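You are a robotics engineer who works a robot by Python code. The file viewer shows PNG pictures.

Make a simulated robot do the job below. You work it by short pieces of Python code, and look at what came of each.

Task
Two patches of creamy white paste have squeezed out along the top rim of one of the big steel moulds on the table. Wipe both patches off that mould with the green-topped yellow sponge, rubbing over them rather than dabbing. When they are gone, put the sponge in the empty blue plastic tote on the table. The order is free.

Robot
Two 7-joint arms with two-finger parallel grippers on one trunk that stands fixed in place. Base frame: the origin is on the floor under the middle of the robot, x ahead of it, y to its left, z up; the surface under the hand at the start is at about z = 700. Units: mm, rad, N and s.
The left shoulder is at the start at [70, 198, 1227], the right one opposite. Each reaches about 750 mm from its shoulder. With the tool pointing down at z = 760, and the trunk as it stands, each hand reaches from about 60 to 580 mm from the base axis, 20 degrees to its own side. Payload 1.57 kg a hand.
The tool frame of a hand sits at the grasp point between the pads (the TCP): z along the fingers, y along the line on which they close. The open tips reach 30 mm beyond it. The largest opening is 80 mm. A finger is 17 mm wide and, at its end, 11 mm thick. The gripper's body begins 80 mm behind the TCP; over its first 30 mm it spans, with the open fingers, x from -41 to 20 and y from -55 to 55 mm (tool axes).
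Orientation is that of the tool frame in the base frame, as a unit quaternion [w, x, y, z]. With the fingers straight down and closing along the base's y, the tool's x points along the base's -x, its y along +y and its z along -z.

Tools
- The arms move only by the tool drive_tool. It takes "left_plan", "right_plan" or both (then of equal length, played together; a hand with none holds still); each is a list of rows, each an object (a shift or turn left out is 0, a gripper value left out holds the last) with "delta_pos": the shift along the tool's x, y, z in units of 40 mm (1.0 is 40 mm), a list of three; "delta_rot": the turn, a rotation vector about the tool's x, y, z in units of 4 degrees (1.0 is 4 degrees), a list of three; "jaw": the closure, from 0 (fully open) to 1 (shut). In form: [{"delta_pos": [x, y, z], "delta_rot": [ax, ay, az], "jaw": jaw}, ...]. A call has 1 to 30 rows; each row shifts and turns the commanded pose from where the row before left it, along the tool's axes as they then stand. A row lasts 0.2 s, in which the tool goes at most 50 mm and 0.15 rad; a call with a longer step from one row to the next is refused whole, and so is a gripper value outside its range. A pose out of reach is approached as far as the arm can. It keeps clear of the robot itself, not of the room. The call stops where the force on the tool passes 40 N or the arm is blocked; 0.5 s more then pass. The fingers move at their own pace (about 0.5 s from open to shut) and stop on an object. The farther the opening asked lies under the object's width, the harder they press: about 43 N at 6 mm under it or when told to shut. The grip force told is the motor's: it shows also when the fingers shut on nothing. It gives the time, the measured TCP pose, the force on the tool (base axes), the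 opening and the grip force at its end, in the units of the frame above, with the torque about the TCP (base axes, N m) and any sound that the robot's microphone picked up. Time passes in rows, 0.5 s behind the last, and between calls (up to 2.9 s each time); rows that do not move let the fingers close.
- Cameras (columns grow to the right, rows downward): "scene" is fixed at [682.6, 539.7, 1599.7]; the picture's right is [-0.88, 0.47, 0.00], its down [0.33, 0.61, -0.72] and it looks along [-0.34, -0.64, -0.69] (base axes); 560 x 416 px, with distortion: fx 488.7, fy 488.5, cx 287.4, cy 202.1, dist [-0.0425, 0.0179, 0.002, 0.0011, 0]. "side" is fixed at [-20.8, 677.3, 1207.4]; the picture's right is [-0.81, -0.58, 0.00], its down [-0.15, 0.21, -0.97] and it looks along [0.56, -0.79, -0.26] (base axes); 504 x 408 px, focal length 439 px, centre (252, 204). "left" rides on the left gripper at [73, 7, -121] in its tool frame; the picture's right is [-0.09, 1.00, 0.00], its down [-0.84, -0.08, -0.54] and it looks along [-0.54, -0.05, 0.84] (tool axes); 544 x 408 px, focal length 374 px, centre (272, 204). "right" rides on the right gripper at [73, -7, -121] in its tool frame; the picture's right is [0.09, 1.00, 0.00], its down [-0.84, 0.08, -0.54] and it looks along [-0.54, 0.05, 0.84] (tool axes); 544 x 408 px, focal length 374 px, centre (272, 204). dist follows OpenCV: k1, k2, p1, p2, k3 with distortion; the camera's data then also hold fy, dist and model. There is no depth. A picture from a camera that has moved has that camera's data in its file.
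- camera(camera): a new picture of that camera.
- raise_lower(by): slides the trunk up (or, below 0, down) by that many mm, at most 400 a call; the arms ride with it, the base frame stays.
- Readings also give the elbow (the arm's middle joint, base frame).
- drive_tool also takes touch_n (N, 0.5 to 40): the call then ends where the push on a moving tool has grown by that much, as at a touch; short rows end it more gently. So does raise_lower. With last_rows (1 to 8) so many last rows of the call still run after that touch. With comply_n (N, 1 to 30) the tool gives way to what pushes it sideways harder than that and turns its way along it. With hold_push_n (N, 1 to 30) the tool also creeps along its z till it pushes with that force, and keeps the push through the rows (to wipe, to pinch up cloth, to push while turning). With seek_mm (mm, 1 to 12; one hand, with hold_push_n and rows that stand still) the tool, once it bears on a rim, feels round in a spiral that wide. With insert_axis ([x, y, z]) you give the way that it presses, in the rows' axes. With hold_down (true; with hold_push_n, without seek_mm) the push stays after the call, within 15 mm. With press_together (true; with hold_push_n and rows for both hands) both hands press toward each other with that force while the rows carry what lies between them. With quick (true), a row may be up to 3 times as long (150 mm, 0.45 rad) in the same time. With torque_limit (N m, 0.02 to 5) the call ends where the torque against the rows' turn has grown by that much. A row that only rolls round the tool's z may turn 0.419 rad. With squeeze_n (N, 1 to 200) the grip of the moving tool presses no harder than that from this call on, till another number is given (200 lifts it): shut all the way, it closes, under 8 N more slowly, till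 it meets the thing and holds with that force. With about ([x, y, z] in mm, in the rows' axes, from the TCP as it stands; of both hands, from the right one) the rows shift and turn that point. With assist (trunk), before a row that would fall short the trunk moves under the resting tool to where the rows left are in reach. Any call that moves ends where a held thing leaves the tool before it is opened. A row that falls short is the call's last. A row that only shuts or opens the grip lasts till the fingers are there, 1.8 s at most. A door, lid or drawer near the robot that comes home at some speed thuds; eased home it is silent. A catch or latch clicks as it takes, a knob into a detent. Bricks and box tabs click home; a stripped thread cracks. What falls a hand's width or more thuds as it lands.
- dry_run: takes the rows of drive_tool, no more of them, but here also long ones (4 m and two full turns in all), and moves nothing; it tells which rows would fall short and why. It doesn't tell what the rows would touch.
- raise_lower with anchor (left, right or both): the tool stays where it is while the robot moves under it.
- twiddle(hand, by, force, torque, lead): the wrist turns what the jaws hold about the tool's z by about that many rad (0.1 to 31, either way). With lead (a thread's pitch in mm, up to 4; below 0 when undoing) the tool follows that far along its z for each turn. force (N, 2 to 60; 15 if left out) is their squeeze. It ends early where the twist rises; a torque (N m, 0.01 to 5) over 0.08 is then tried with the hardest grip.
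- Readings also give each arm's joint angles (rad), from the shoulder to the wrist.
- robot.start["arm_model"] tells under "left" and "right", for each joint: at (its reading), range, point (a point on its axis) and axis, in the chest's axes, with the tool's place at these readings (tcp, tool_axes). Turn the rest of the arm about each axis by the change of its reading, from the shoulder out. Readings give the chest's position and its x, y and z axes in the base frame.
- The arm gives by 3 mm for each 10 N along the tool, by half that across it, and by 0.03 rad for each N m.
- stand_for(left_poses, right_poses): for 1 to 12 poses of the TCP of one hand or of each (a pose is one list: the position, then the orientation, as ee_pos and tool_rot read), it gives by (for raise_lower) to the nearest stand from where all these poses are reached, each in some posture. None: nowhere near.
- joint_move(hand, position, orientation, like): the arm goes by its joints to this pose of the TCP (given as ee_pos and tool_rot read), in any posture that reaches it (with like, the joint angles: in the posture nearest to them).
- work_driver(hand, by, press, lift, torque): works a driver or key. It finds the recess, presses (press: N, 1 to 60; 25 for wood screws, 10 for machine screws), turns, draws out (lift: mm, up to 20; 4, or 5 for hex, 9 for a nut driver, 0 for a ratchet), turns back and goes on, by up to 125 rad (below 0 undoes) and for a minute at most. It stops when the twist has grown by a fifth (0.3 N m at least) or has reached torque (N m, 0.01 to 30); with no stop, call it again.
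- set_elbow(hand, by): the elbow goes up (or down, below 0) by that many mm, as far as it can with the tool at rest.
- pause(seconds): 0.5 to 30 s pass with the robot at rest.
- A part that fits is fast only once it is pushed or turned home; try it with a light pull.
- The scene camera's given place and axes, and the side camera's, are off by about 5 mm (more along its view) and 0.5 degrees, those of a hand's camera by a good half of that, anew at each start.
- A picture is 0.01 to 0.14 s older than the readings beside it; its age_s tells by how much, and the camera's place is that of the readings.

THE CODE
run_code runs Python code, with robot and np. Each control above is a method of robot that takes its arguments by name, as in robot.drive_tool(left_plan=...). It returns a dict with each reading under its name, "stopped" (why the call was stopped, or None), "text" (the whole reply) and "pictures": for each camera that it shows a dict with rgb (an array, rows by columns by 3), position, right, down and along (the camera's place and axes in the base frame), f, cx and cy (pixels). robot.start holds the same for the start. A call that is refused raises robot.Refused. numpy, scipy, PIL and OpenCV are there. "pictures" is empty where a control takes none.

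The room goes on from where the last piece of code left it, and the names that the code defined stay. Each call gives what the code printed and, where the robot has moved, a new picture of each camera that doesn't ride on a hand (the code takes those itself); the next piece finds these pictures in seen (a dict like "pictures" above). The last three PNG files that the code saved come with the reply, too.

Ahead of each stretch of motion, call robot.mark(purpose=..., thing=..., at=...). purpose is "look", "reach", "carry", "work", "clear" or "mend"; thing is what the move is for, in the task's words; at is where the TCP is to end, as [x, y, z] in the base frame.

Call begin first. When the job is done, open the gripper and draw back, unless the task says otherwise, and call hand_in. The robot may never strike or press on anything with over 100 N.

Request:
begin()

```text
The code runs in /workdir/runs/start0.
time: 0.0
left_ee_pos: [343.8, 186.1, 1210.2]
left_tool_rot: [0.0, -0.001, 1.0, 0.0]
left_ft_force: [0.2, 0.6, -0.4]
left_ft_torque: [0.01, 0.02, 0.04]
left_finger_gap: 80.1
left_grasp_force: 0.0
left_joint angles: [-0.202, 2.285, 0.576, 1.876, -0.82, 1.6, -2.538]
left_elbow: [129.4, 379.4, 1393.5]
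right_ee_pos: [414.9, -134.3, 1251.3]
right_tool_rot: [-0.001, 0.001, 1.0, 0.0]
right_ft_force: [0.1, 0.3, 0.0]
right_ft_torque: [-0.01, 0.02, -0.01]
right_finger_gap: 79.7
right_grasp_force: 0.0
right_joint angles: [2.328, 0.714, -1.66, 1.758, 2.22, -1.855, 1.114]
right_elbow: [220.4, -340.6, 1365.8]
trunk travel left (down, up): [-800.0, 140.0]
chest position: [1.7, 0.5, 1226.7]
chest axes: [[1.0, 0.0, -0.0022], [0.0, 1.0, -0.0003], [0.0022, 0.0003, 1.0]]
at 0 s; pictures: scene, side
```

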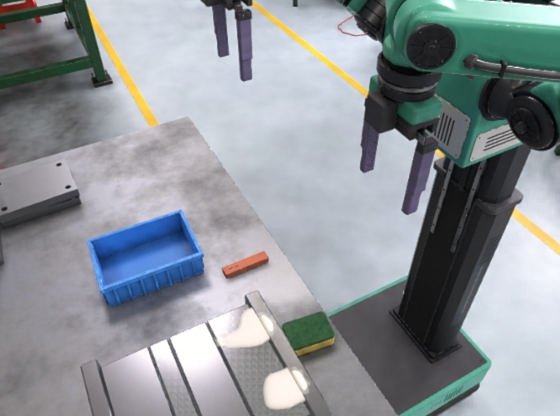

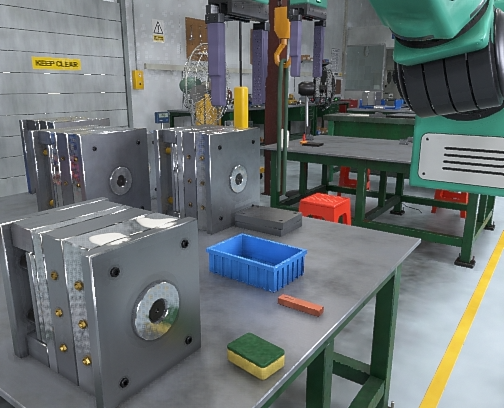

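```python
import numpy as np, cv2
from PIL import Image
print(robot.start.keys())
for k,v in robot.start.items():
    if k not in ('pictures','text'): print(k, v)
P={}
for c in ['scene','side','left','right']:
    r=robot.camera(camera=c)
    p=r['pictures'][c]; P[c]=p
    print(c,{k:v for k,v in p.items() if k!='rgb'})
def save(img,name,s=2,box=None):
    if box is not None:
        img=img[box[1]:box[3],box[0]:box[2]]
    Image.fromarray(cv2.resize(np.ascontiguousarray(img),None,fx=s,fy=s,interpolation=cv2.INTER_CUBIC)).save(name)
save(P['left']['rgb'],'left.png'); save(P['right']['rgb'],'right.png'); save(P['scene']['rgb'],'scene.png')
```

```text
dict_keys(['stopped', 'text', 'time', 'left_ee_pos', 'left_tool_rot', 'left_ft_force', 'left_ft_torque', 'left_finger_gap', 'left_grasp_force', 'left_joint angles', 'left_elbow', 'right_ee_pos', 'right_tool_rot', 'right_ft_force', 'right_ft_torque', 'right_finger_gap', 'right_grasp_force', 'right_joint angles', 'right_elbow', 'trunk travel left (down, up)', 'chest position', 'chest axes', 'pictures', 'arm_model'])
stopped None
time 0.0
left_ee_pos [343.8, 186.1, 1210.2]
left_tool_rot [0.0, -0.001, 1.0, 0.0]
left_ft_force [0.2, 0.6, -0.4]
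left_ft_torque [0.01, 0.02, 0.04]
left_finger_gap 80.1
left_grasp_force 0.0
left_joint angles [-0.202, 2.285, 0.576, 1.876, -0.82, 1.6, -2.538]
left_elbow [129.4, 379.4, 1393.5]
right_ee_pos [414.9, -134.3, 1251.3]
right_tool_rot [-0.001, 0.001, 1.0, 0.0]
right_ft_force [0.1, 0.3, 0.0]
right_ft_torque [-0.01, 0.02, -0.01]
right_finger_gap 79.7
right_grasp_force 0.0
right_joint angles [2.328, 0.714, -1.66, 1.758, 2.22, -1.855, 1.114]
right_elbow [220.4, -340.6, 1365.8]
trunk travel left (down, up) [-800.0, 140.0]
chest position [1.7, 0.5, 1226.7]
chest axes [[1.0, 0.0, -0.0022], [0.0, 1.0, -0.0003], [0.0022, 0.0003, 1.0]]
arm_model {'left': {'at': [-0.20246, 2.28429, 0.57596, 1.87675, -0.8203, 1.60047, -2.53736], 'range': [[-1.15192, 2.96706], [-0.40143, 2.56563], [-2.56563, 2.56563], [0.03491, 2.51327], [-2.86234, 2.86234], [-2.00713, 2.00713], [-3.00197, 3.00197]], 'point': [[67.4, 133.2, 0.5], [67.4, 198.1, 0.5], [77.1, 254.7, 48.6], [125.0, 377.0, 167.4], [211.1, 342.3, 189.3], [338.0, 184.9, 195.5], [338.2, 184.9, 140.5]], 'axis': [[0.0, -1.0, -0.0003], [0.98, 0.0001, -0.199], [-0.1302, -0.7559, -0.6416], [0.4076, 0.549, -0.7297], [-0.8226, 0.5677, -0.0324], [0.5679, 0.8231, 0.0019], [-0.0034, 0.0, 1.0]], 'slides': [False, False, False, False, False, False, False], 'tcp': [338.7, 184.9, -14.5], 'tool_axes': [[-1.0, -0.0002, -0.0034], [-0.0002, 1.0, 0.0], [0.0034, 0.0, -1.0]]}, 'right': {'at': [2.32809, 0.71401, -1.65911, 1.75685, 2.22023, -1.85546, 1.11335], 'range': [[-1.15192, 2.96706], [-0.40143, 2.56563], [-2.56563, 2.56563], [0.03491, 2.51327], [-2.86234, 2.86234], [-2.00713, 2.00713], [-3.00197, 3.00197]], 'point': [[67.4, -133.8, 0.4], [67.4, -198.7, 0.4], [108.4, -247.8, 39.4], [219.1, -341.4, 141.1], [275.4, -276.9, 183.0], [409.0, -135.3, 238.0], [409.2, -135.3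, 183.0]], 'axis': [[0.0, -1.0, -0.0003], [0.6885, 0.0002, -0.7252], [0.5481, -0.655, 0.5202], [-0.644, 0.0664, 0.7622], [0.4231, 0.8609, 0.2825], [0.8971, -0.4419, 0.0029], [0.0034, 0.0002, -1.0]], 'slides': [False, False, False, False, False, False, False], 'tcp': [409.7, -135.2, 28.0], 'tool_axes': [[-1.0, 0.0002, -0.0034], [0.0002, 1.0, 0.0002], [0.0034, 0.0002, -1.0]]}}
scene {'position': array([ 682.6,  539.7, 1599.7]), 'right': array([-0.8824,  0.4705,  0.    ]), 'down': array([ 0.3255,  0.6105, -0.7221]), 'along': array([-0.3397, -0.6372, -0.6918]), 'f': 488.7, 'cx': 287.4, 'cy': 202.1, 'fy': 488.5, 'dist': array([-0.0425,  0.0179,  0.002 ,  0.0011,  0.    ]), 'model': 'radial', 'age_s': 0.111}
side {'position': array([ -20.8,  677.3, 1207.4]), 'right': array([-0.8143, -0.5805,  0.    ]), 'down': array([-0.1506,  0.2113, -0.9658]), 'along': array([ 0.5606, -0.7864, -0.2595]), 'f': 439.2, 'cx': 252.0, 'cy': 204.0, 'age_s': 0.07}
left {'position': array([ 271.4,  192.3, 1330. ]), 'right': array([ 0.0918,  0.9958, -0.    ]), 'down': array([ 0.8366, -0.0772,  0.5424]), 'along': array([ 0.5401, -0.0498, -0.8402]), 'f': 374.5, 'cx': 272.0, 'cy': 204.0, 'age_s': 0.049}
right {'position': array([ 342.3, -143.5, 1373.8]), 'right': array([-9.210e-02,  9.958e-01, -1.000e-04]), 'down': array([0.8371, 0.0775, 0.5415]), 'along': array([ 0.5392,  0.0498, -0.8407]), 'f': 374.5, 'cx': 272.0, 'cy': 204.0, 'age_s': 0.029}
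at 0 s; pictures: left.png, right.png, scene.png
```

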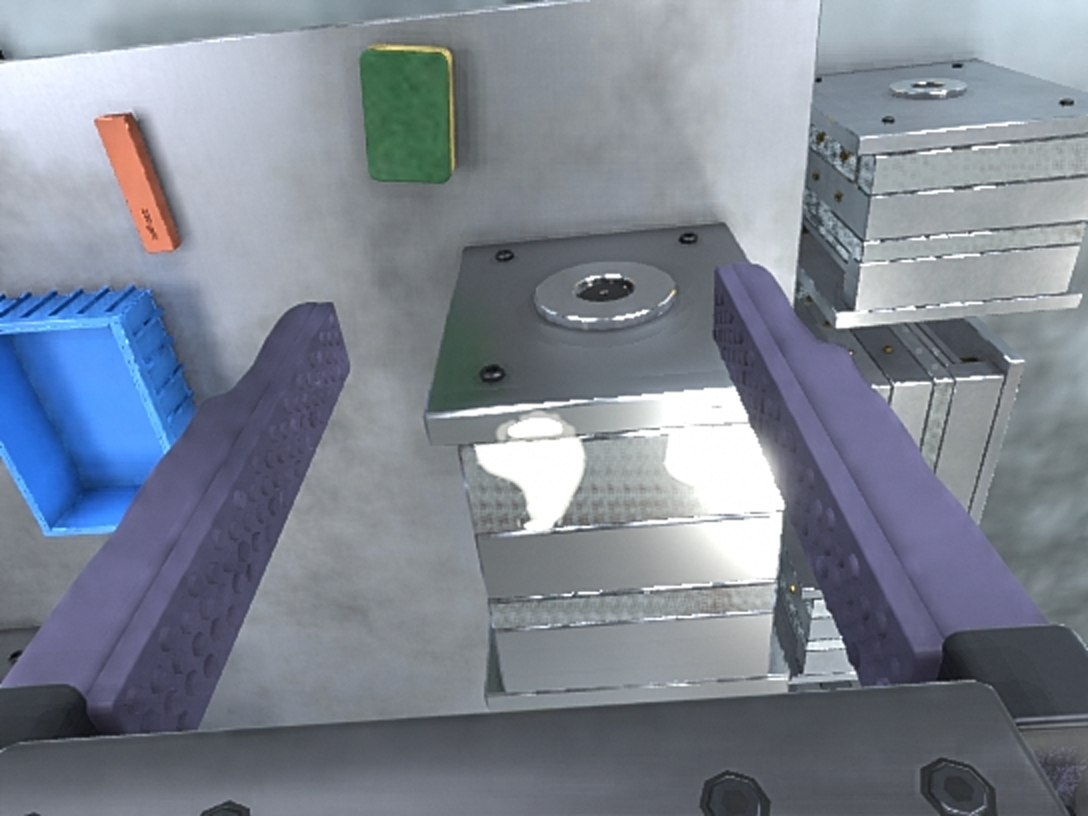

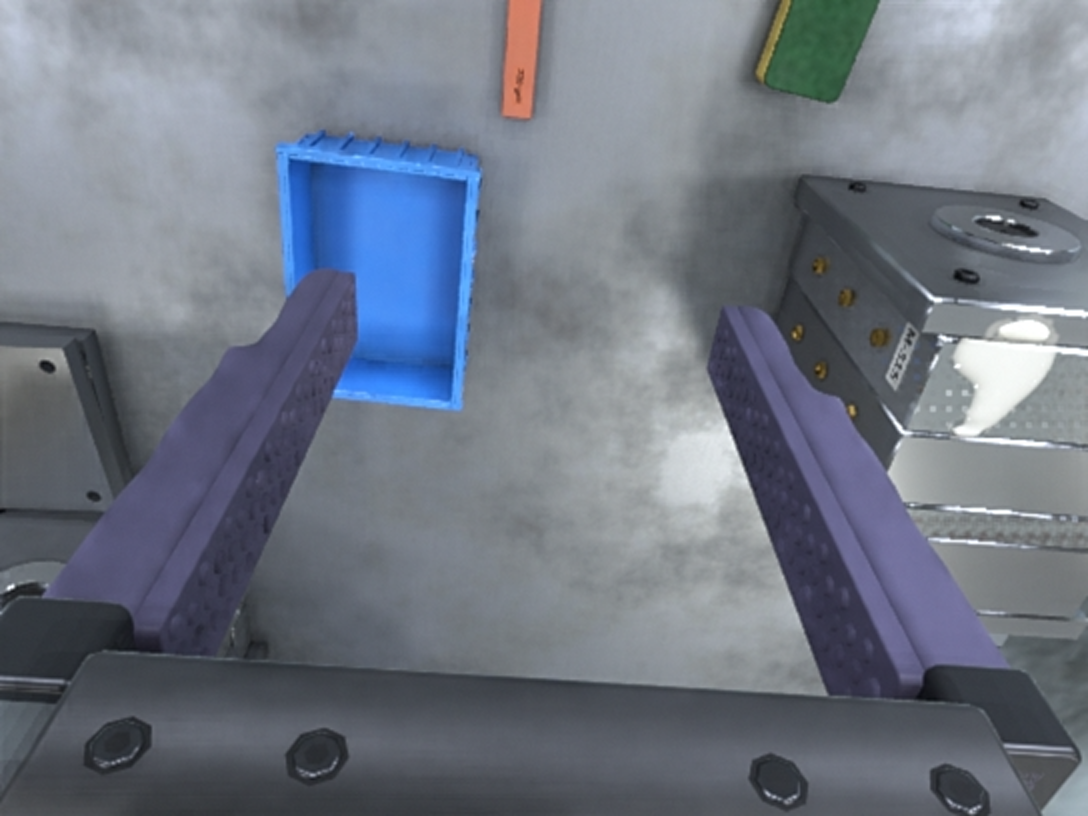

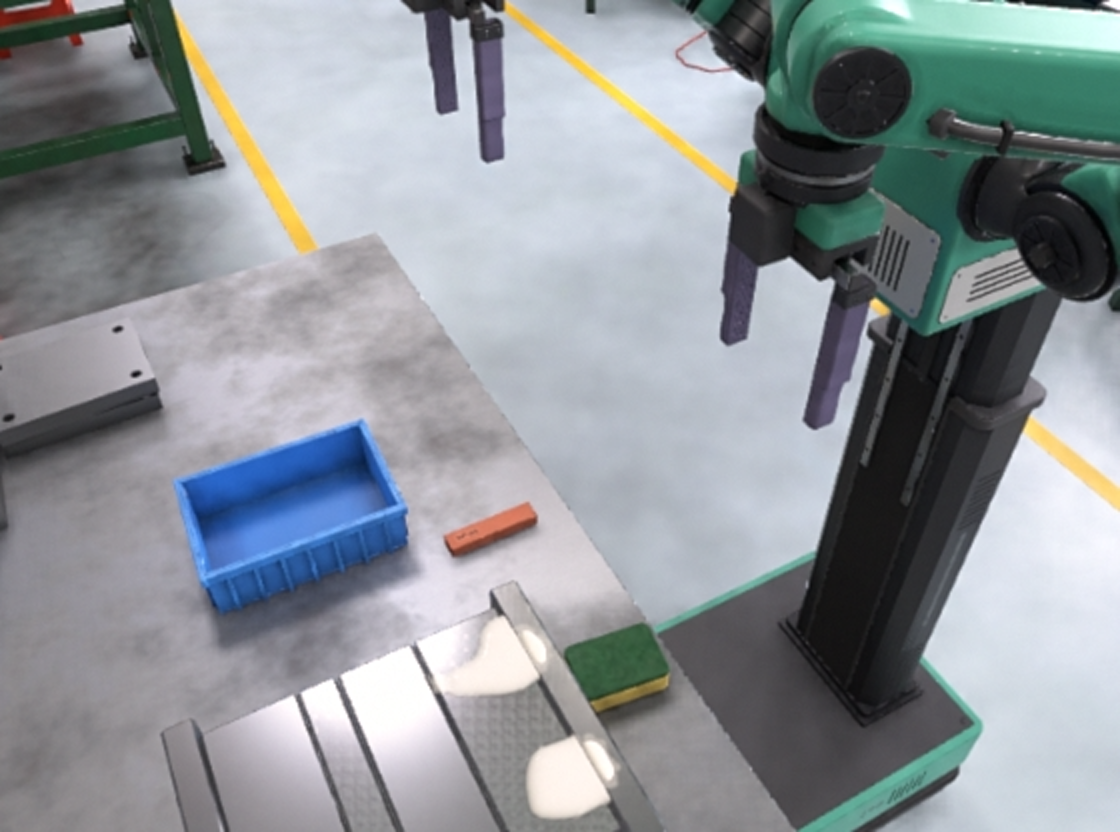

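```python
save(P['side']['rgb'],'a.png',5,(0,180,220,408))
save(P['scene']['rgb'],'b.png',6,(180,270,360,416))
save(P['side']['rgb'],'c.png',6,(190,220,350,400))
```

```text
at 0 s; pictures: a.png, b.png, c.png
```

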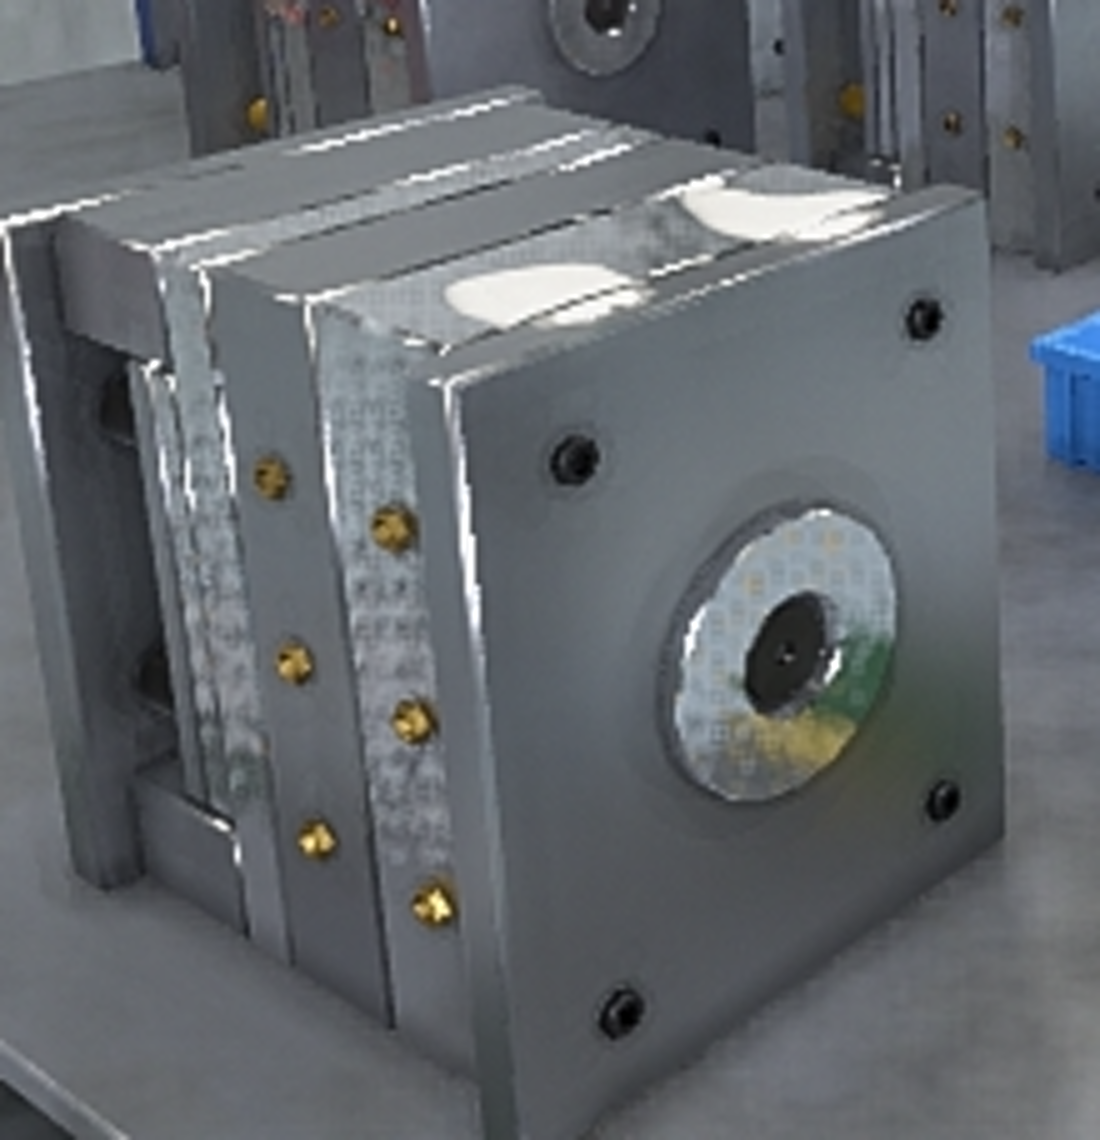

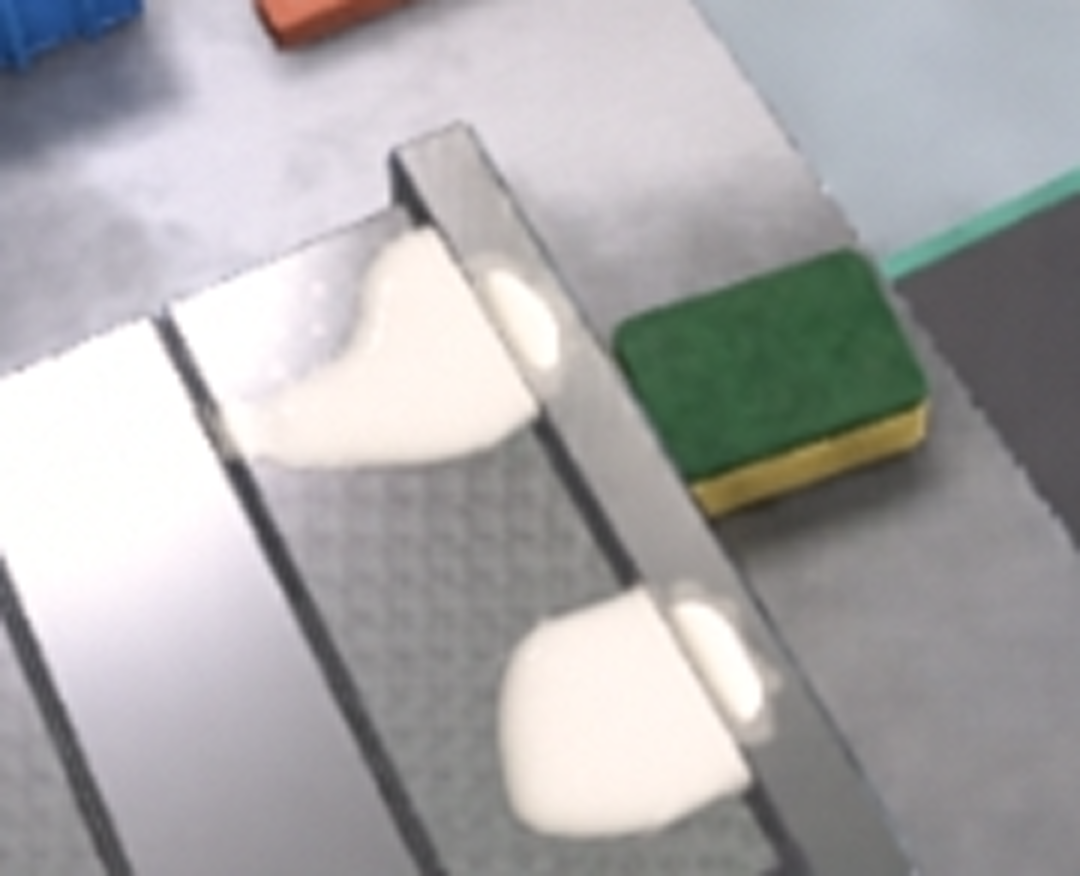

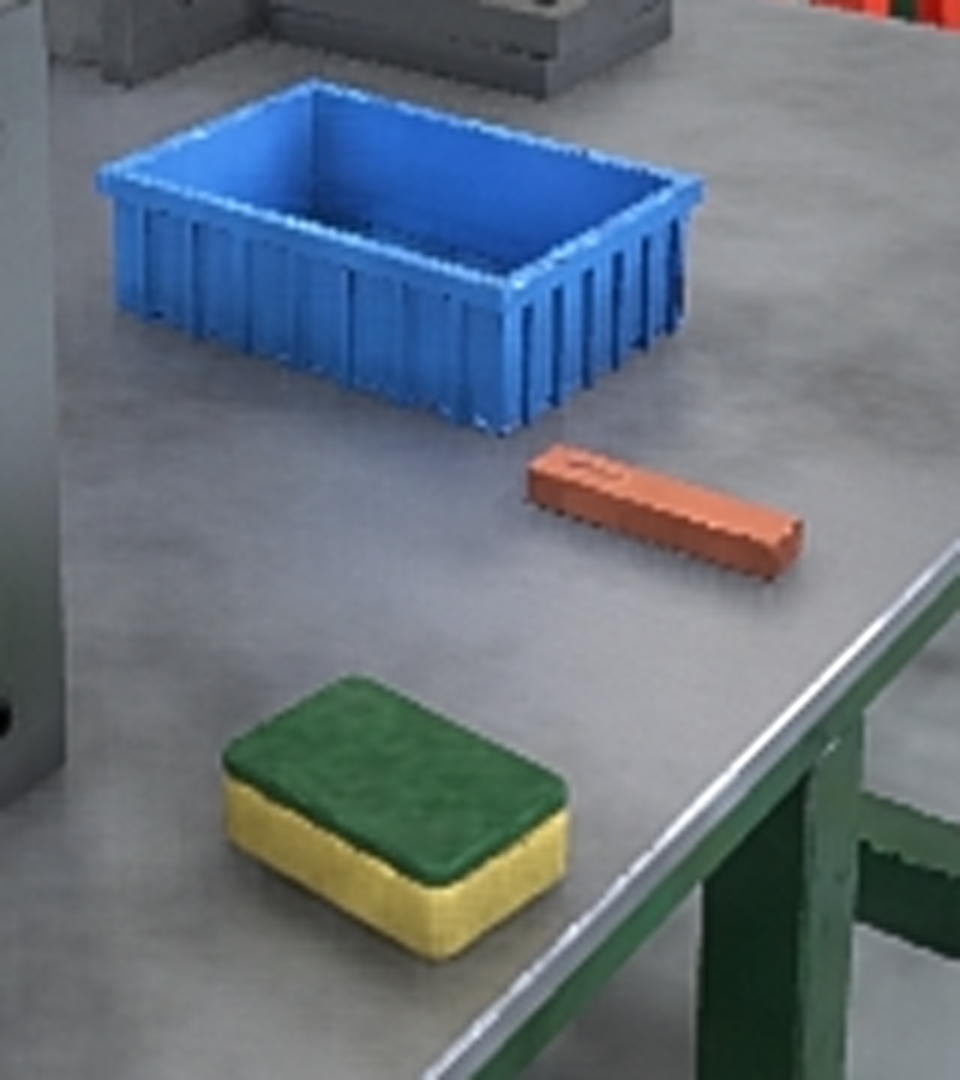

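```python
def ray(p,u,v):
    x=(u-p['cx'])/p['f']; y=(v-p['cy'])/p.get('fy',p['f'])
    if 'dist' in p:
        K=np.array([[p['f'],0,p['cx']],[0,p['fy'],p['cy']],[0,0,1]])
        x,y=cv2.undistortPoints(np.array([[[u,v]]],float),K,np.array(p['dist']))[0,0]
    d=x*np.array(p['right'])+y*np.array(p['down'])+np.array(p['along'])
    return np.array(p['position'],float),d/np.linalg.norm(d)
def proj(p,X):
    X=np.atleast_2d(X)-p['position']
    c=np.stack([X@p['right'],X@p['down'],X@p['along']],1)
    if 'dist' in p:
        K=np.array([[p['f'],0,p['cx']],[0,p['fy'],p['cy']],[0,0,1]])
        return cv2.projectPoints(c,np.zeros(3),np.zeros(3),K,np.array(p['dist']))[0][:,0]
    return np.stack([p['cx']+p['f']*c[:,0]/c[:,2],p['cy']+p['f']*c[:,1]/c[:,2]],1)
def tri(obs):
    A=np.zeros((3,3));b=np.zeros(3);R=[]
    for p,u,v in obs:
        o,d=ray(p,u,v);M=np.eye(3)-np.outer(d,d);A+=M;b+=M@o;R.append((o,M))
    X=np.linalg.solve(A,b)
    return X.round(1),[round(float(np.linalg.norm(M@(X-o))),1) for o,M in R]
def onz(p,u,v,z):
    o,d=ray(p,u,v);return (o+d*(z-o[2])/d[2]).round(1)
L=lambda u,v:(P['left'],u/2,v/2)
Rr=lambda u,v:(P['right'],u/2,v/2)
Sc=lambda u,v:(P['scene'],u/2,v/2)
A_=lambda u,v:(P['side'],u/5,180+v/5)
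B_=lambda u,v:(P['scene'],180+u/6,270+v/6)
C_=lambda u,v:(P['side'],190+u/6,220+v/6)
print('mould front top -y corner',tri([L(426,413),Rr(934,301),B_(465,122),A_(980,195)]))
print('front plate rear -y corner',tri([L(430,445),Rr(922,334),B_(395,152)]))
print('bolt top -y',tri([L(491,373),Rr(966,275),A_(922,318)]))
print('bolt bot -y',tri([L(504,255),Rr(857,187),A_(941,800)]))
print('bolt bot +y',tri([L(688,238),Rr(1029,204),A_(620,1014)]))
print('mould front bottom -y',tri([L(464,247),Rr(802,176),A_(1003,835)]))
print('plate 2 rear -y corner',tri([L(476,536),Rr(905,432),B_(165,310)]))
print('plate 2 rear +y corner',tri([L(783,511),A_(308,300)]))
print('small blob1',tri([L(536,428),Rr(1023,330),B_(520,315)]))
print('tail',tri([L(540,528),Rr(968,432),B_(235,425),A_(695,190)]))
print('sponge top far -y',tri([L(371,180),Rr(767,86),B_(615,330),C_(352,675)]))
print('sponge top far +y',tri([L(450,182),Rr(836,101),C_(222,765)]))
print('sponge top near +y',tri([L(449,54),B_(928,398),C_(435,880)]))
print('sponge top near -y',tri([L(360,50),B_(858,248),C_(572,790)]))
print('tote near +y',tri([L(117,316),Rr(480,173),Sc(406,508),C_(508,288)]))
print('tote near -y',tri([Rr(278,147),Sc(362,420),C_(703,180)]))
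print('tote far +y',tri([L(48,534),Rr(461,408),Sc(203,582),C_(100,175)]))
print('tote far -y',tri([Sc(175,482),C_(312,80)]))
print('sponge bottom near +y',tri([B_(925,440),C_(435,962)]))
```

```text
mould front top -y corner (array([507.5, 106. , 966.2]), [6.0, 1.8, 4.7, 6.7])
front plate rear -y corner (array([527.9, 104.6, 963.1]), [4.8, 2.8, 4.3])
bolt top -y (array([503.7, 140.3, 931.5]), [4.5, 2.1, 6.5])
bolt bot -y (array([504.3, 140. , 736.6]), [5.7, 1.2, 6.6])
bolt bot +y (array([504.3, 292.7, 735.6]), [5.8, 1.2, 5.9])
mould front bottom -y (array([507.6, 103. , 701.2]), [6.1, 0.6, 6.2])
plate 2 rear -y corner (array([600.2, 121.1, 963.7]), [4.0, 1.7, 4.9])
plate 2 rear +y corner (array([599.1, 317.1, 970. ]), [5.2, 5.2])
small blob1 (array([521. , 166.6, 962.8]), [2.1, 1.3, 2.2])
tail (array([597.2, 163.2, 967.8]), [3.7, 2.5, 3.6, 5.6])
sponge top far -y (array([433.5,  45.2, 728.9]), [7.4, 0.6, 6.9, 5.2])
sponge top far +y (array([440.5, 103.8, 727.1]), [4.1, 0.8, 4.8])
sponge top near +y (array([350.6, 119.5, 727.5]), [7.2, 5.4, 4.8])
sponge top near -y (array([341.3,  56.5, 727.5]), [7.6, 6.0, 4.8])
tote near +y (array([ 514.6, -178.1,  767.8]), [7.7, 2.1, 8.1, 6.4])
tote near -y (array([ 512. , -335. ,  766.1]), [5.7, 6.8, 5.6])
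tote far +y (array([ 723.4, -207.1,  789.1]), [99.7, 21.5, 43.8, 38.9])
tote far -y (array([ 735.9, -326.6,  775.1]), [4.3, 4.3])
sponge bottom near +y (array([353. , 124.4, 704.2]), [2.6, 2.6])
at 0 s; pictures: none, as the robot has not moved
```

```python
from scipy.optimize import least_squares
from scipy.spatial.transform import Rotation as Rot
name={id(P[k]):k for k in P}
pts=[[L(426,413),Rr(934,301),B_(465,122),A_(980,195)],
[L(430,445),Rr(922,334),B_(395,152)],
[L(491,373),Rr(966,275),A_(922,318)],
[L(504,255),Rr(857,187),A_(941,800)],
[L(688,238),Rr(1029,204),A_(620,1014)],
[L(464,247),Rr(802,176),A_(1003,835)],
[L(476,536),Rr(905,432),B_(165,310)],
[L(783,511),A_(308,300)],
[L(536,428),Rr(1023,330),B_(520,315)],
[L(117,316),Rr(480,173),Sc(406,508),C_(508,288)],
[Rr(278,147),Sc(362,420),C_(703,180)],
[Rr(461,408),Sc(203,582),C_(100,175)],
[Sc(175,482),C_(312,80)],
[L(604,290),Rr(1005,225),A_(787,655)][0:2],
[L(147,253),Rr(503,116),Sc(445,537),C_(558,445)],
[L(174,249),Rr(529,118),Sc(453,548),C_(528,468)],
]
cams=['scene','side','left','right']
def adj(p,x):
    q=dict(p);R=Rot.from_rotvec(x[3:]).as_matrix()
    q['position']=p['position']+x[:3]
    for k in('right','down','along'): q[k]=R@p[k]
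    return q
X0=np.array([tri(o)[0] for o in pts])
def res(x):
    C={c:adj(P[c],x[6*i:6*i+6]) for i,c in enumerate(cams)}
    X=x[24:].reshape(-1,3);r=[]
    for Xi,o in zip(X,pts):
        for p,u,v in o: r+=list((proj(C[name[id(p)]],Xi)[0]-[u,v])/0.7)
    for i,c in enumerate(cams):
        s=1 if i<2 else .55
        r+=list(x[6*i:6*i+3]/(4*s))+list(x[6*i+3:6*i+6]/(0.006*s))
    return np.array(r)
s=least_squares(res,np.r_[np.zeros(24),X0.ravel()],loss='soft_l1',x_scale='jac')
print(s.x[:24].reshape(4,6).round(4)); print(s.x[24:].reshape(-1,3).round(1)); print(np.abs(res(s.x)).round(1))
corr={c:s.x[6*i:6*i+6] for i,c in enumerate(cams)}
C={c:adj(P[c],corr[c]) for c in cams}
def rect(p,z,x0,x1,y0,y1,s=4,grid=20):
    # picture: up = +x, left = +y
    xs=np.arange(x1,x0,-1/s);ys=np.arange(y1,y0,-1/s)
    XX,YY=np.meshgrid(xs,ys,indexing='ij')
    uv=proj(p,np.stack([XX.ravel(),YY.ravel(),np.full(XX.size,z)],1)).reshape(XX.shape+(2,)).astype(np.float32)-0.5
    im=cv2.remap(np.ascontiguousarray(p['rgb']),uv[...,0],uv[...,1],cv2.INTER_CUBIC)
    if grid:
        for x in range(int(np.ceil(x0/grid))*grid,int(x1),grid):
            r=int((x1-x)*s);cv2.line(im,(0,r),(12,r),(255,0,0),1);cv2.putText(im,str(x),(14,r+4),0,.4,(255,0,0),1)
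            for y in range(int(np.ceil(y0/grid))*grid,int(y1),grid): cv2.circle(im,(int((y1-y)*s),r),1,(255,0,0),-1)
        for y in range(int(np.ceil(y0/grid))*grid,int(y1),grid):
            c=int((y1-y)*s);cv2.line(im,(c,0),(c,12),(255,0,0),1);cv2.putText(im,str(y),(c-12,24),0,.4,(255,0,0),1)
    return im
Image.fromarray(np.vstack([rect(C[c],965,480,640,80,350,3) for c in ['scene','left']])).save('a.png')
Image.fromarray(np.vstack([rect(C[c],965,480,640,80,350,3) for c in ['side','right']])).save('b.png')
Image.fromarray(np.vstack([np.hstack([rect(C[c],730,320,470,10,160,3) for c in cc]) for cc in (['scene','left'],['side','right'])])).save('c.png')
```

```text
[[ 7.1470e-01 -1.0847e+00  2.2635e+00 -6.5000e-03  6.0000e-04 -5.6000e-03]
 [-2.7968e+00 -3.1355e+00 -3.5021e+00  1.0000e-04  1.9000e-03 -3.1000e-03]
 [ 2.5326e+00  8.9150e-01 -1.6202e+00  3.8000e-03 -4.0000e-04 -2.0000e-04]
 [-1.3986e+00  2.3830e-01  2.0652e+00  4.0000e-04  8.0000e-04  3.4000e-03]]
[[ 504.5  105.   967.4]
 [ 525.3  104.7  968.9]
 [ 500.8  141.1  931.1]
 [ 501.5  140.9  736.3]
 [ 501.   293.1  736.4]
 [ 504.8  104.1  700.7]
 [ 597.3  121.   969.1]
 [ 596.   315.5  969.2]
 [ 518.6  166.1  968.4]
 [ 511.4 -178.7  768.8]
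 [ 507.2 -338.4  766.8]
 [ 738.1 -185.7  767. ]
 [ 733.9 -343.3  768.7]
 [ 495.6  217.4  832.9]
 [ 477.7 -164.7  714.2]
 [ 477.2 -142.2  713.8]]
[0.1 1.4 0.1 0.7 0.3 0.2 0.2 0.1 1.1 0.5 0.3 1.1 0.3 0.6 0.  0.2 0.1 0.5
 0.3 0.1 0.1 0.4 0.2 0.1 0.2 0.2 0.2 0.4 0.1 0.6 0.2 0.  0.2 0.6 0.1 0.7
 0.1 0.  0.1 0.8 0.4 0.1 1.2 0.3 0.1 0.1 0.1 0.1 1.4 0.2 0.3 0.6 0.5 0.8
 0.4 0.2 0.4 0.  0.7 0.4 0.2 0.1 0.2 0.3 0.7 0.1 0.2 0.2 0.1 0.1 0.1 0.5
 0.1 0.5 0.  0.2 0.2 0.1 0.2 1.  0.1 1.2 0.6 1.1 0.2 0.2 0.5 0.8 0.2 0.2
 0.5 0.4 0.3 0.1 0.4 1.  0.2 0.4 0.2 0.3 0.6 1.1 0.1 0.9 0.7 0.8 0.9 0.
 0.3 0.5 1.2 0.4 0.7 1.2 0.1 0.1 0.6 0.1 0.9 0.1 0.3 1. ]
at 0 s; pictures: a.png, b.png, c.png
```

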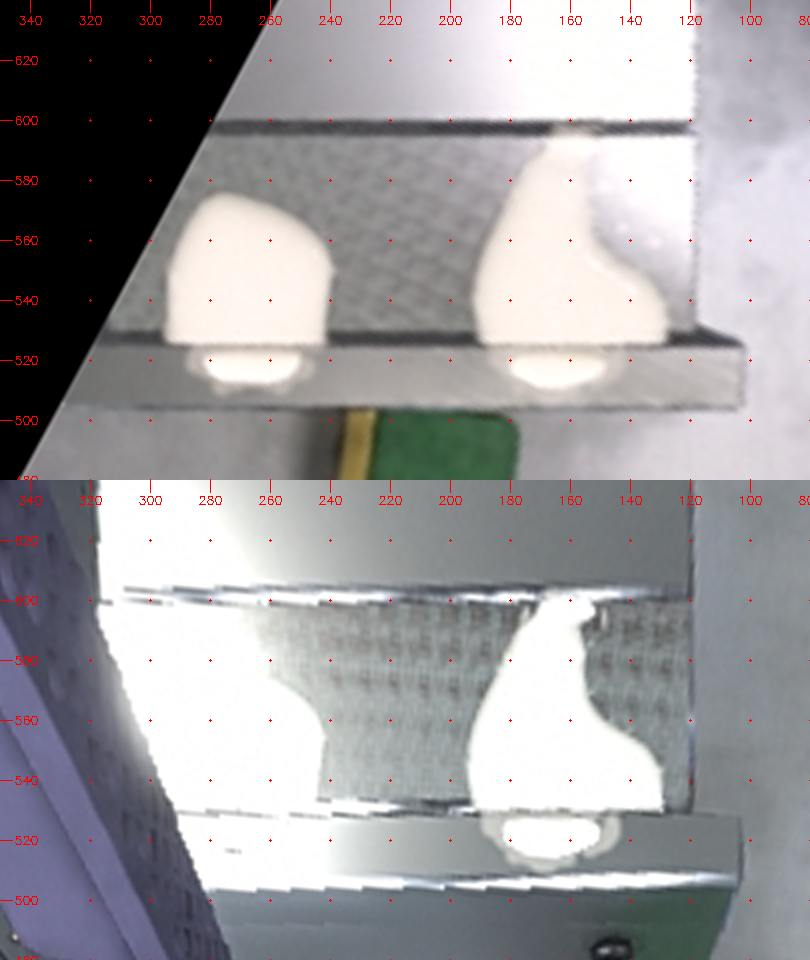

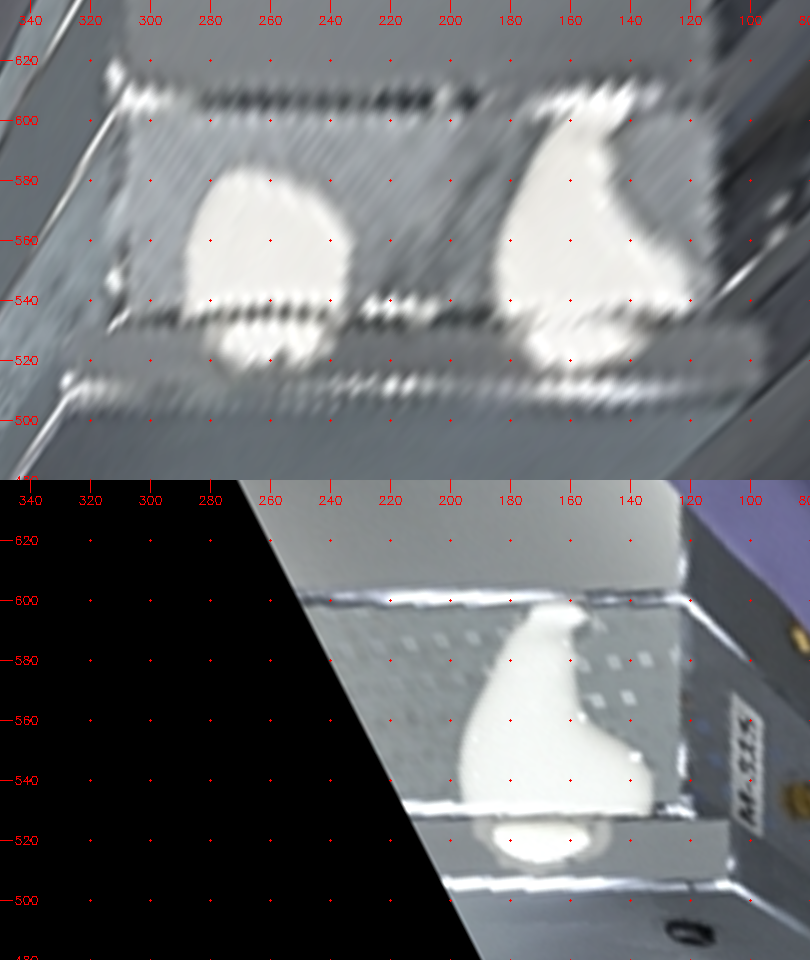

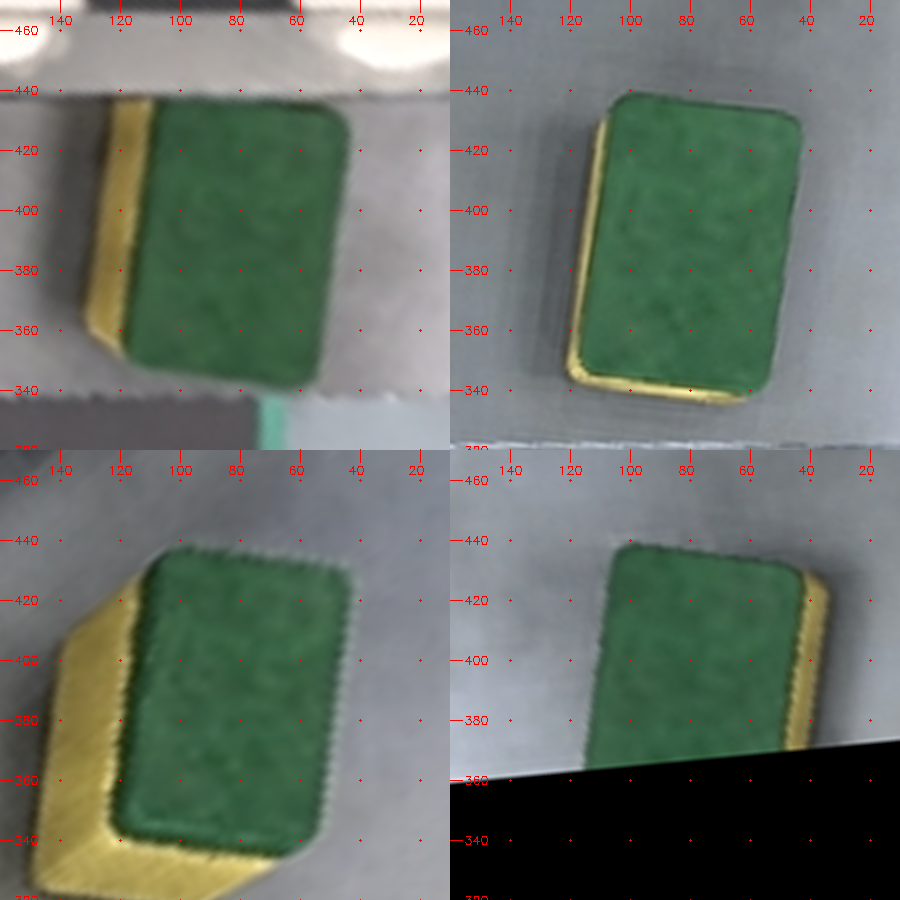

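```python
def Rt(yaw,tilt):
    t=np.radians(tilt)
    M=np.array([[-np.cos(t),0,-np.sin(t)],[0,1,0],[np.sin(t),0,-np.cos(t)]]).T
    return Rot.from_euler('z',yaw,degrees=True)*Rot.from_matrix(M)
def q2R(q): return Rot.from_quat([q[1],q[2],q[3],q[0]])
def R2q(R):
    q=R.as_quat();return [float(q[3]),float(q[0]),float(q[1]),float(q[2])]
def tip2tcp(tip,R): return np.array(tip,float)-30*R.as_matrix()[:,2]
def rows(start,poses,jaw=None):
    p,R=start;out=[]
    for i,(p2,R2) in enumerate(poses):
        row={'delta_pos':(R.inv().apply(np.array(p2)-p)/40).tolist(),'delta_rot':(np.degrees((R.inv()*R2).as_rotvec())/4).tolist()}
        if jaw is not None: row['jaw']=float(jaw[i] if hasattr(jaw,'__len__') else jaw)
        out.append(row);p,R=np.array(p2,float),R2
    return out
def pose(r,h): return np.array(r[h+'_ee_pos'],float),q2R(r[h+'_tool_rot'])
st=robot.start
def TP(x,y,z,yaw,t):
    R=Rt(yaw,t);return tip2tcp([x,y,z],R),R
def sf(h,ps):
    r=robot.stand_for(**{h+'_poses':[list(map(float,p))+R2q(R) for p,R in ps]});return r['text']
print('left tote', [ (t,sf('left',[TP(600,-268,718,-41,t)])) for t in (0,30,45)])
for t in (35,40,43,46):
    print(t,'grasp',sf('right',[TP(390,80,716,-7,t)]),'| far wipe',sf('right',[TP(555,280,985,44,t)]),'| tote',sf('right',[TP(600,-261,719,0,t)]))
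t=43
seq=[TP(370,60,830,-7,t),TP(390,80,716,-7,t),TP(400,80,1010,30,t),TP(540,160,1010,38,t),TP(540,160,985,38,t),TP(585,160,985,38,t),TP(555,280,985,44,t),TP(520,280,985,44,t),TP(520,200,1030,40,t),TP(540,0,1030,20,t),TP(600,-261,830,0,t),TP(600,-261,719,0,t)]
lp=[(np.array([300,400,1260.]),Rt(0,0))]*len(seq)
r=robot.dry_run(right_plan=rows(pose(st,'right'),seq),left_plan=rows(pose(st,'left'),lp));print(r['text'])
r=robot.dry_run(right_plan=rows(pose(st,'right'),seq));print(r['text'])
```

```text
left tote [(0, 'by: None'), (30, 'by: None'), (45, 'by: None')]
35 grasp by: -100.0 | far wipe by: None | tote by: -200.0
40 grasp by: -100.0 | far wipe by: None | tote by: -100.0
43 grasp by: -100.0 | far wipe by: None | tote by: -100.0
46 grasp by: -100.0 | far wipe by: 0.0 | tote by: -100.0
left hand would fall short: row 1, 2, 3, 4, 5, 6, 7, 8, 9, 10, 11, 12 (row 1: joint 6, 7 at its end (1 is at the shoulder); short by 38.0 mm and 0.0 rad; another posture of the arm reaches the last pose; with assist the robot looks for a place from which the rows are in reach)
right hand would fall short: row 9, 10, 11 (row 9: the arm would meet the other arm; short by 78.0 mm and 0.052 rad; another posture of the arm reaches the last pose; with assist the robot looks for a place from which the rows are in reach)
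at 0 s; pictures: scene, side
```

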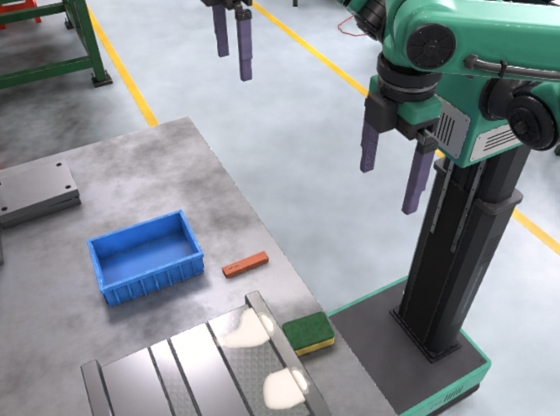

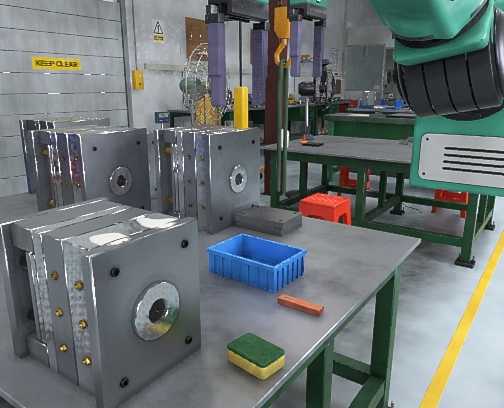

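```python
for lp0,ly in [((290,330,1260),25),((280,360,1260),35),((270,310,1270),25)]:
    lp=[(np.array(lp0,float),Rt(ly,0))]*len(seq)
    r=robot.dry_run(right_plan=rows(pose(st,'right'),seq),left_plan=rows(pose(st,'left'),lp));print(lp0,r['text'])
for t in (38,41,44,47):
  for far in [(555,280),(565,290),(575,300)]:
    seq2=[TP(370,60,830,-7,t),TP(390,80,716,-7,t),TP(400,80,1010,30,t),TP(540,160,1010,38,t),TP(540,160,985,38,t),TP(*far,985,44,t)]
    lp=[(np.array((280,360,1260.)),Rt(35,0))]*len(seq2)
    r=robot.dry_run(right_plan=rows(pose(st,'right'),seq2),left_plan=rows(pose(st,'left'),lp));print(t,far,r['text'])
```

```text
(290, 330, 1260) every row is in reach
(280, 360, 1260) every row is in reach
(270, 310, 1270) every row is in reach
38 (555, 280) every row is in reach
38 (565, 290) right hand would fall short: row 6 (row 6: joint 2 at its end (1 is at the shoulder); short by 15.0 mm and 0.017 rad; no clear posture reaches the last pose from here; it does with the tool turned by [0.367, -0.384, 0.0] rad about the base axes; with assist the robot looks for a place from which the rows are in reach)
38 (575, 300) right hand would fall short: row 6 (row 6: joint 2 at its end (1 is at the shoulder); short by 29.0 mm and 0.017 rad; no clear posture reaches the last pose from here; with assist the robot looks for a place from which the rows are in reach)
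41 (555, 280) every row is in reach
41 (565, 290) right hand would fall short: row 6 (row 6: joint 2 at its end (1 is at the shoulder); short by 5.0 mm and 0.0 rad; no clear posture reaches the last pose from here; it does with the tool turned by [0.175, -0.192, 0.0] rad about the base axes; with assist the robot looks for a place from which the rows are in reach)
41 (575, 300) right hand would fall short: row 6 (row 6: joint 2 at its end (1 is at the shoulder); short by 20.0 mm and 0.017 rad; no clear posture reaches the last pose from here; with assist the robot looks for a place from which the rows are in reach)
44 (555, 280) every row is in reach
44 (565, 290) every row is in reach
44 (575, 300) right hand would fall short: row 6 (row 6: joint 2 at its end (1 is at the shoulder); short by 16.0 mm and 0.017 rad; no clear posture reaches the last pose from here; with assist the robot looks for a place from which the rows are in reach)
47 (555, 280) every row is in reach
47 (565, 290) every row is in reach
47 (575, 300) right hand would fall short: row 6 (row 6: joint 2 at its end (1 is at the shoulder); short by 8.0 mm and 0.0 rad; no clear posture reaches the last pose from here; with assist the robot looks for a place from which the rows are in reach)
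at 0 s; pictures: scene, side
```

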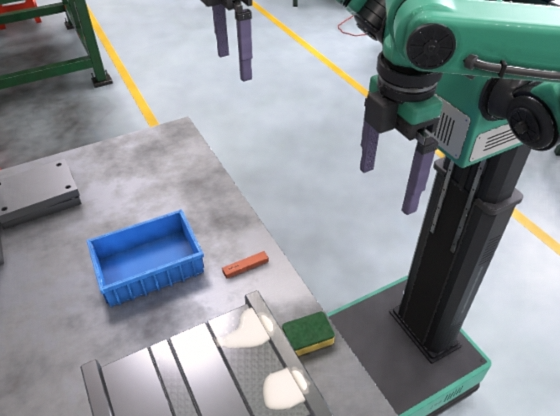

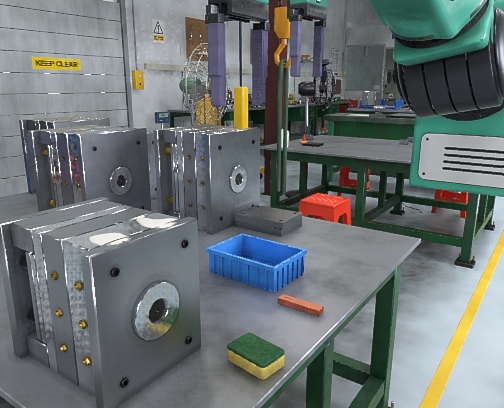

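```python
from scipy.spatial.transform import Slerp
def ease(s,a=0.25):
    # trapezoid speed profile 0..1
    s=np.clip(s,0,1);v=1/(1-a)
    return np.where(s<a,v*s*s/(2*a),np.where(s>1-a,1-v*(1-s)**2/(2*a),v*(s-a/2)))
def bez(cp,n,a=0.25):
    cp=np.array(cp,float);u=np.linspace(0,1,400);from math import comb;k=len(cp)-1
    c=sum(comb(k,i)*(u**i*(1-u)**(k-i))[:,None]*cp[i] for i in range(k+1))
    d=np.r_[0,np.cumsum(np.linalg.norm(np.diff(c,axis=0),axis=1))]
    s=ease(np.arange(1,n+1)/n,a)
    return np.stack([np.interp(s*d[-1],d,c[:,j]) for j in range(3)],1),s
def slerp(R0,R1,s): return R0*Rot.from_rotvec((R0.inv()*R1).as_rotvec()*float(s))
def chk(pl): print('max step',max(np.linalg.norm(x['delta_pos'])*40 for x in pl).round(1),'max turn',np.radians(max(np.linalg.norm(x['delta_rot'])*4 for x in pl)).round(3),'rows',len(pl))
T=43
pg,Rg=TP(390,79.5,716,-6.7,T)
zt=Rg.as_matrix()[:,2]
pre=pg-70*zt
p0,R0=pose(st,'right');n=16
pp,s=bez([p0,p0+[-30,60,-150],pre-70*zt+[0,0,40],pre],n,0.2)
rp=rows((p0,R0),[(p,slerp(R0,Rg,min(1,si/0.95))) for p,si in zip(pp,s)],jaw=0)
l0,RL0=pose(st,'left');s2=ease(np.arange(1,n+1)/9,0.3)
lp=rows((l0,RL0),[(l0+(np.array([280,350,1260])-l0)*si,slerp(RL0,Rt(32,0),si)) for si in s2])
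chk(rp);chk(lp)
d=robot.dry_run(right_plan=rp,left_plan=lp);print(d['text'])
if 'every row' in d['text']:
    robot.mark(purpose='reach',thing='green-topped yellow sponge',at=pg.round().tolist())
    r=robot.drive_tool(right_plan=rp,left_plan=lp);print(r['text']);print(pre,R2q(Rg))
    H1=robot.camera(camera='right')['pictures']['right'];save(H1['rgb'],'right.png')
```

```text
max step 41.4 max turn 0.063 rows 16
max step 29.0 max turn 0.088 rows 16
every row is in reach
time: 4.3
left_ee_pos: [280.3, 351.4, 1259.8]
left_tool_rot: [-0.001, -0.272, 0.962, 0.0]
left_ft_force: [-0.1, 0.6, -0.5]
left_ft_torque: [-0.02, -0.02, -0.01]
left_finger_gap: 80.1
left_grasp_force: 0.0
left_joint angles: [0.555, 2.135, -0.096, 1.752, -0.97, 1.948, -2.48]
left_elbow: [26.1, 410.9, 1352.7]
right_ee_pos: [320.8, 85.8, 789.9]
right_tool_rot: [0.367, 0.053, 0.928, -0.021]
right_ft_force: [0.1, -0.6, -0.3]
right_ft_torque: [-0.04, 0.0, 0.0]
right_finger_gap: 79.7
right_grasp_force: 0.0
right_joint angles: [1.066, -0.176, -2.391, 1.644, 0.4, -1.576, 2.508]
right_elbow: [273.0, -138.3, 1091.1]
left joints allow a turn about the tool's z of: [0.524, -5.76]
right joints allow a turn about the tool's z of: [1.396, -5.585]
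trunk travel left (down, up): [-800.0, 140.0]
chest position: [2.5, 2.0, 1226.3]
chest axes: [[1.0, 0.0, -0.0014], [0.0, 1.0, -0.0017], [0.0014, 0.0017, 1.0]]
[322.26592458  87.45692514 789.13537016] [0.3658749503040034, 0.05436915761991529, 0.9288276726655414, -0.021416580736844597]
at 4 s; pictures: scene, side, right.png
```

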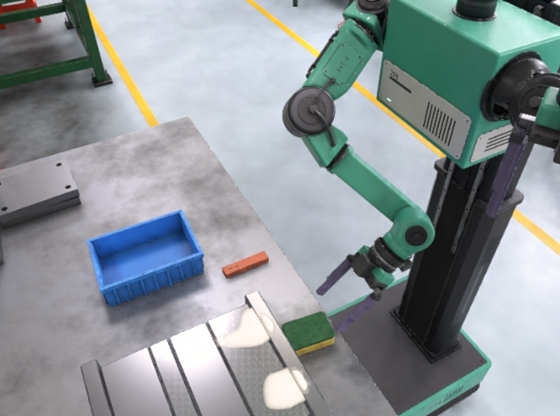

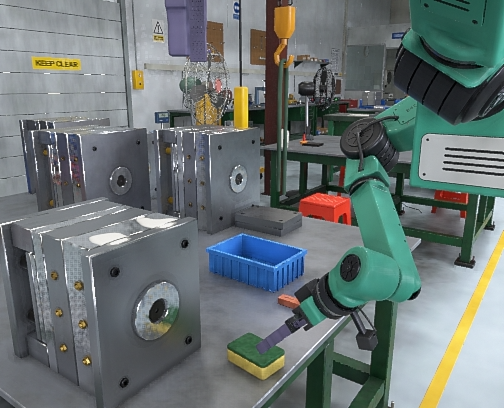

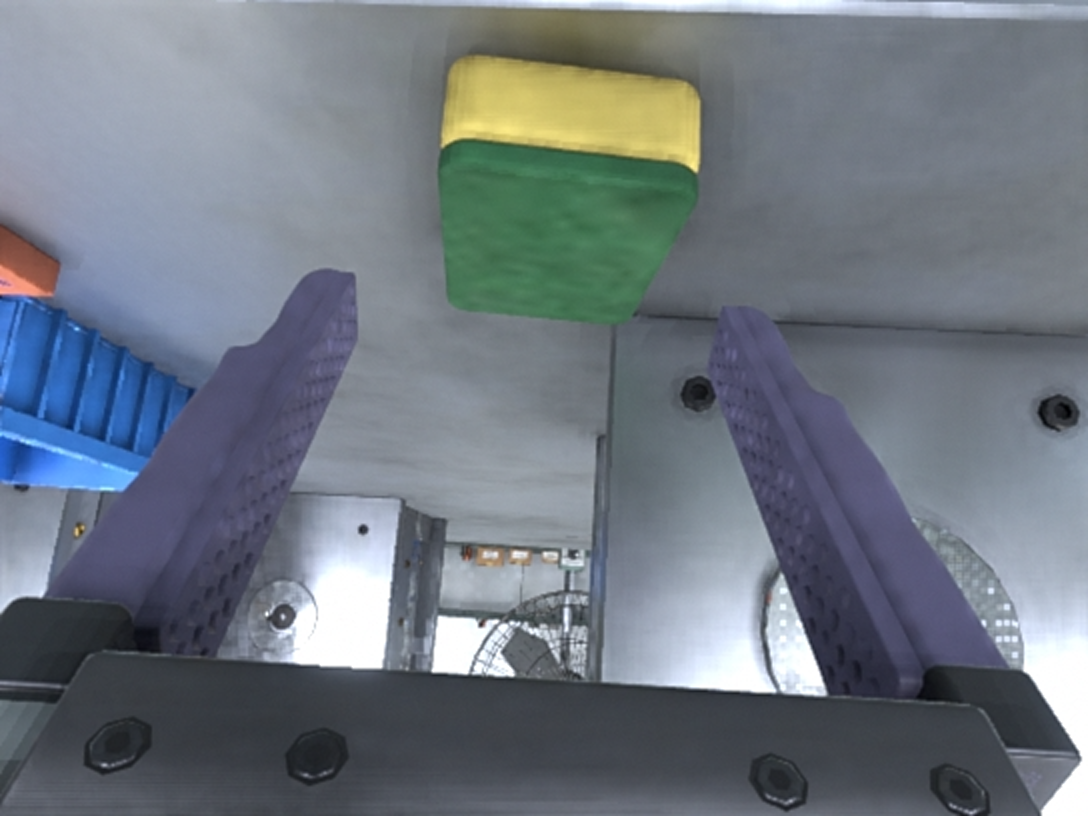

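```python
def overlay(p,segs,s,box=None,col=(255,0,0)):
    img=p['rgb'];box=box or (0,0,img.shape[1],img.shape[0])
    im=cv2.resize(np.ascontiguousarray(img[box[1]:box[3],box[0]:box[2]]),None,fx=s,fy=s,interpolation=cv2.INTER_CUBIC)
    for a,b in segs:
        uv=(proj(p,np.array([a,b],float))-box[:2])*s
        cv2.line(im,tuple(int(v) for v in uv[0]),tuple(int(v) for v in uv[1]),col,1)
    return im
def boxsegs(c,R,h):
    import itertools
    V={k:np.array(c)+R.apply(np.array(k)*h) for k in itertools.product((-1,1),repeat=3)}
    return [(V[a],V[b]) for a in V for b in V if a<b and sum(x!=y for x,y in zip(a,b))==1]
def fingers(p,R,gap):
    return sum([boxsegs(p+R.apply([0,sg*(gap/2+5.5),15]),R,np.array([8.5,5.5,15])) for sg in(-1,1)],[])
pc,Rc=pose(r,'right')
sg=boxsegs([388.5,79.5,715],Rot.from_euler('z',-6.7,degrees=True),np.array([47.3,32.2,15]))+fingers(pc,Rc,79.7)
Image.fromarray(overlay(H1,sg,3,(100,0,440,220))).save('a.png')
Image.fromarray(overlay(adj(seen['side'],corr['side']),sg,5,(210,250,420,400))).save('b.png')
Image.fromarray(overlay(adj(seen['scene'],corr['scene']),sg,6,(270,230,430,370))).save('c.png')
for nm,uv in [('bolt-y',(698,393)),('bolt+y',(1058,412))]:
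    o,d=ray(H1,uv[0]/2,uv[1]/2);print(nm,o+d*(501.5-o[0])/d[0])
```

```text
bolt-y [501.5        139.41375909 739.19221738]
bolt+y [501.5       289.7491904 739.9099523]
at 4 s; pictures: a.png, b.png, c.png
```

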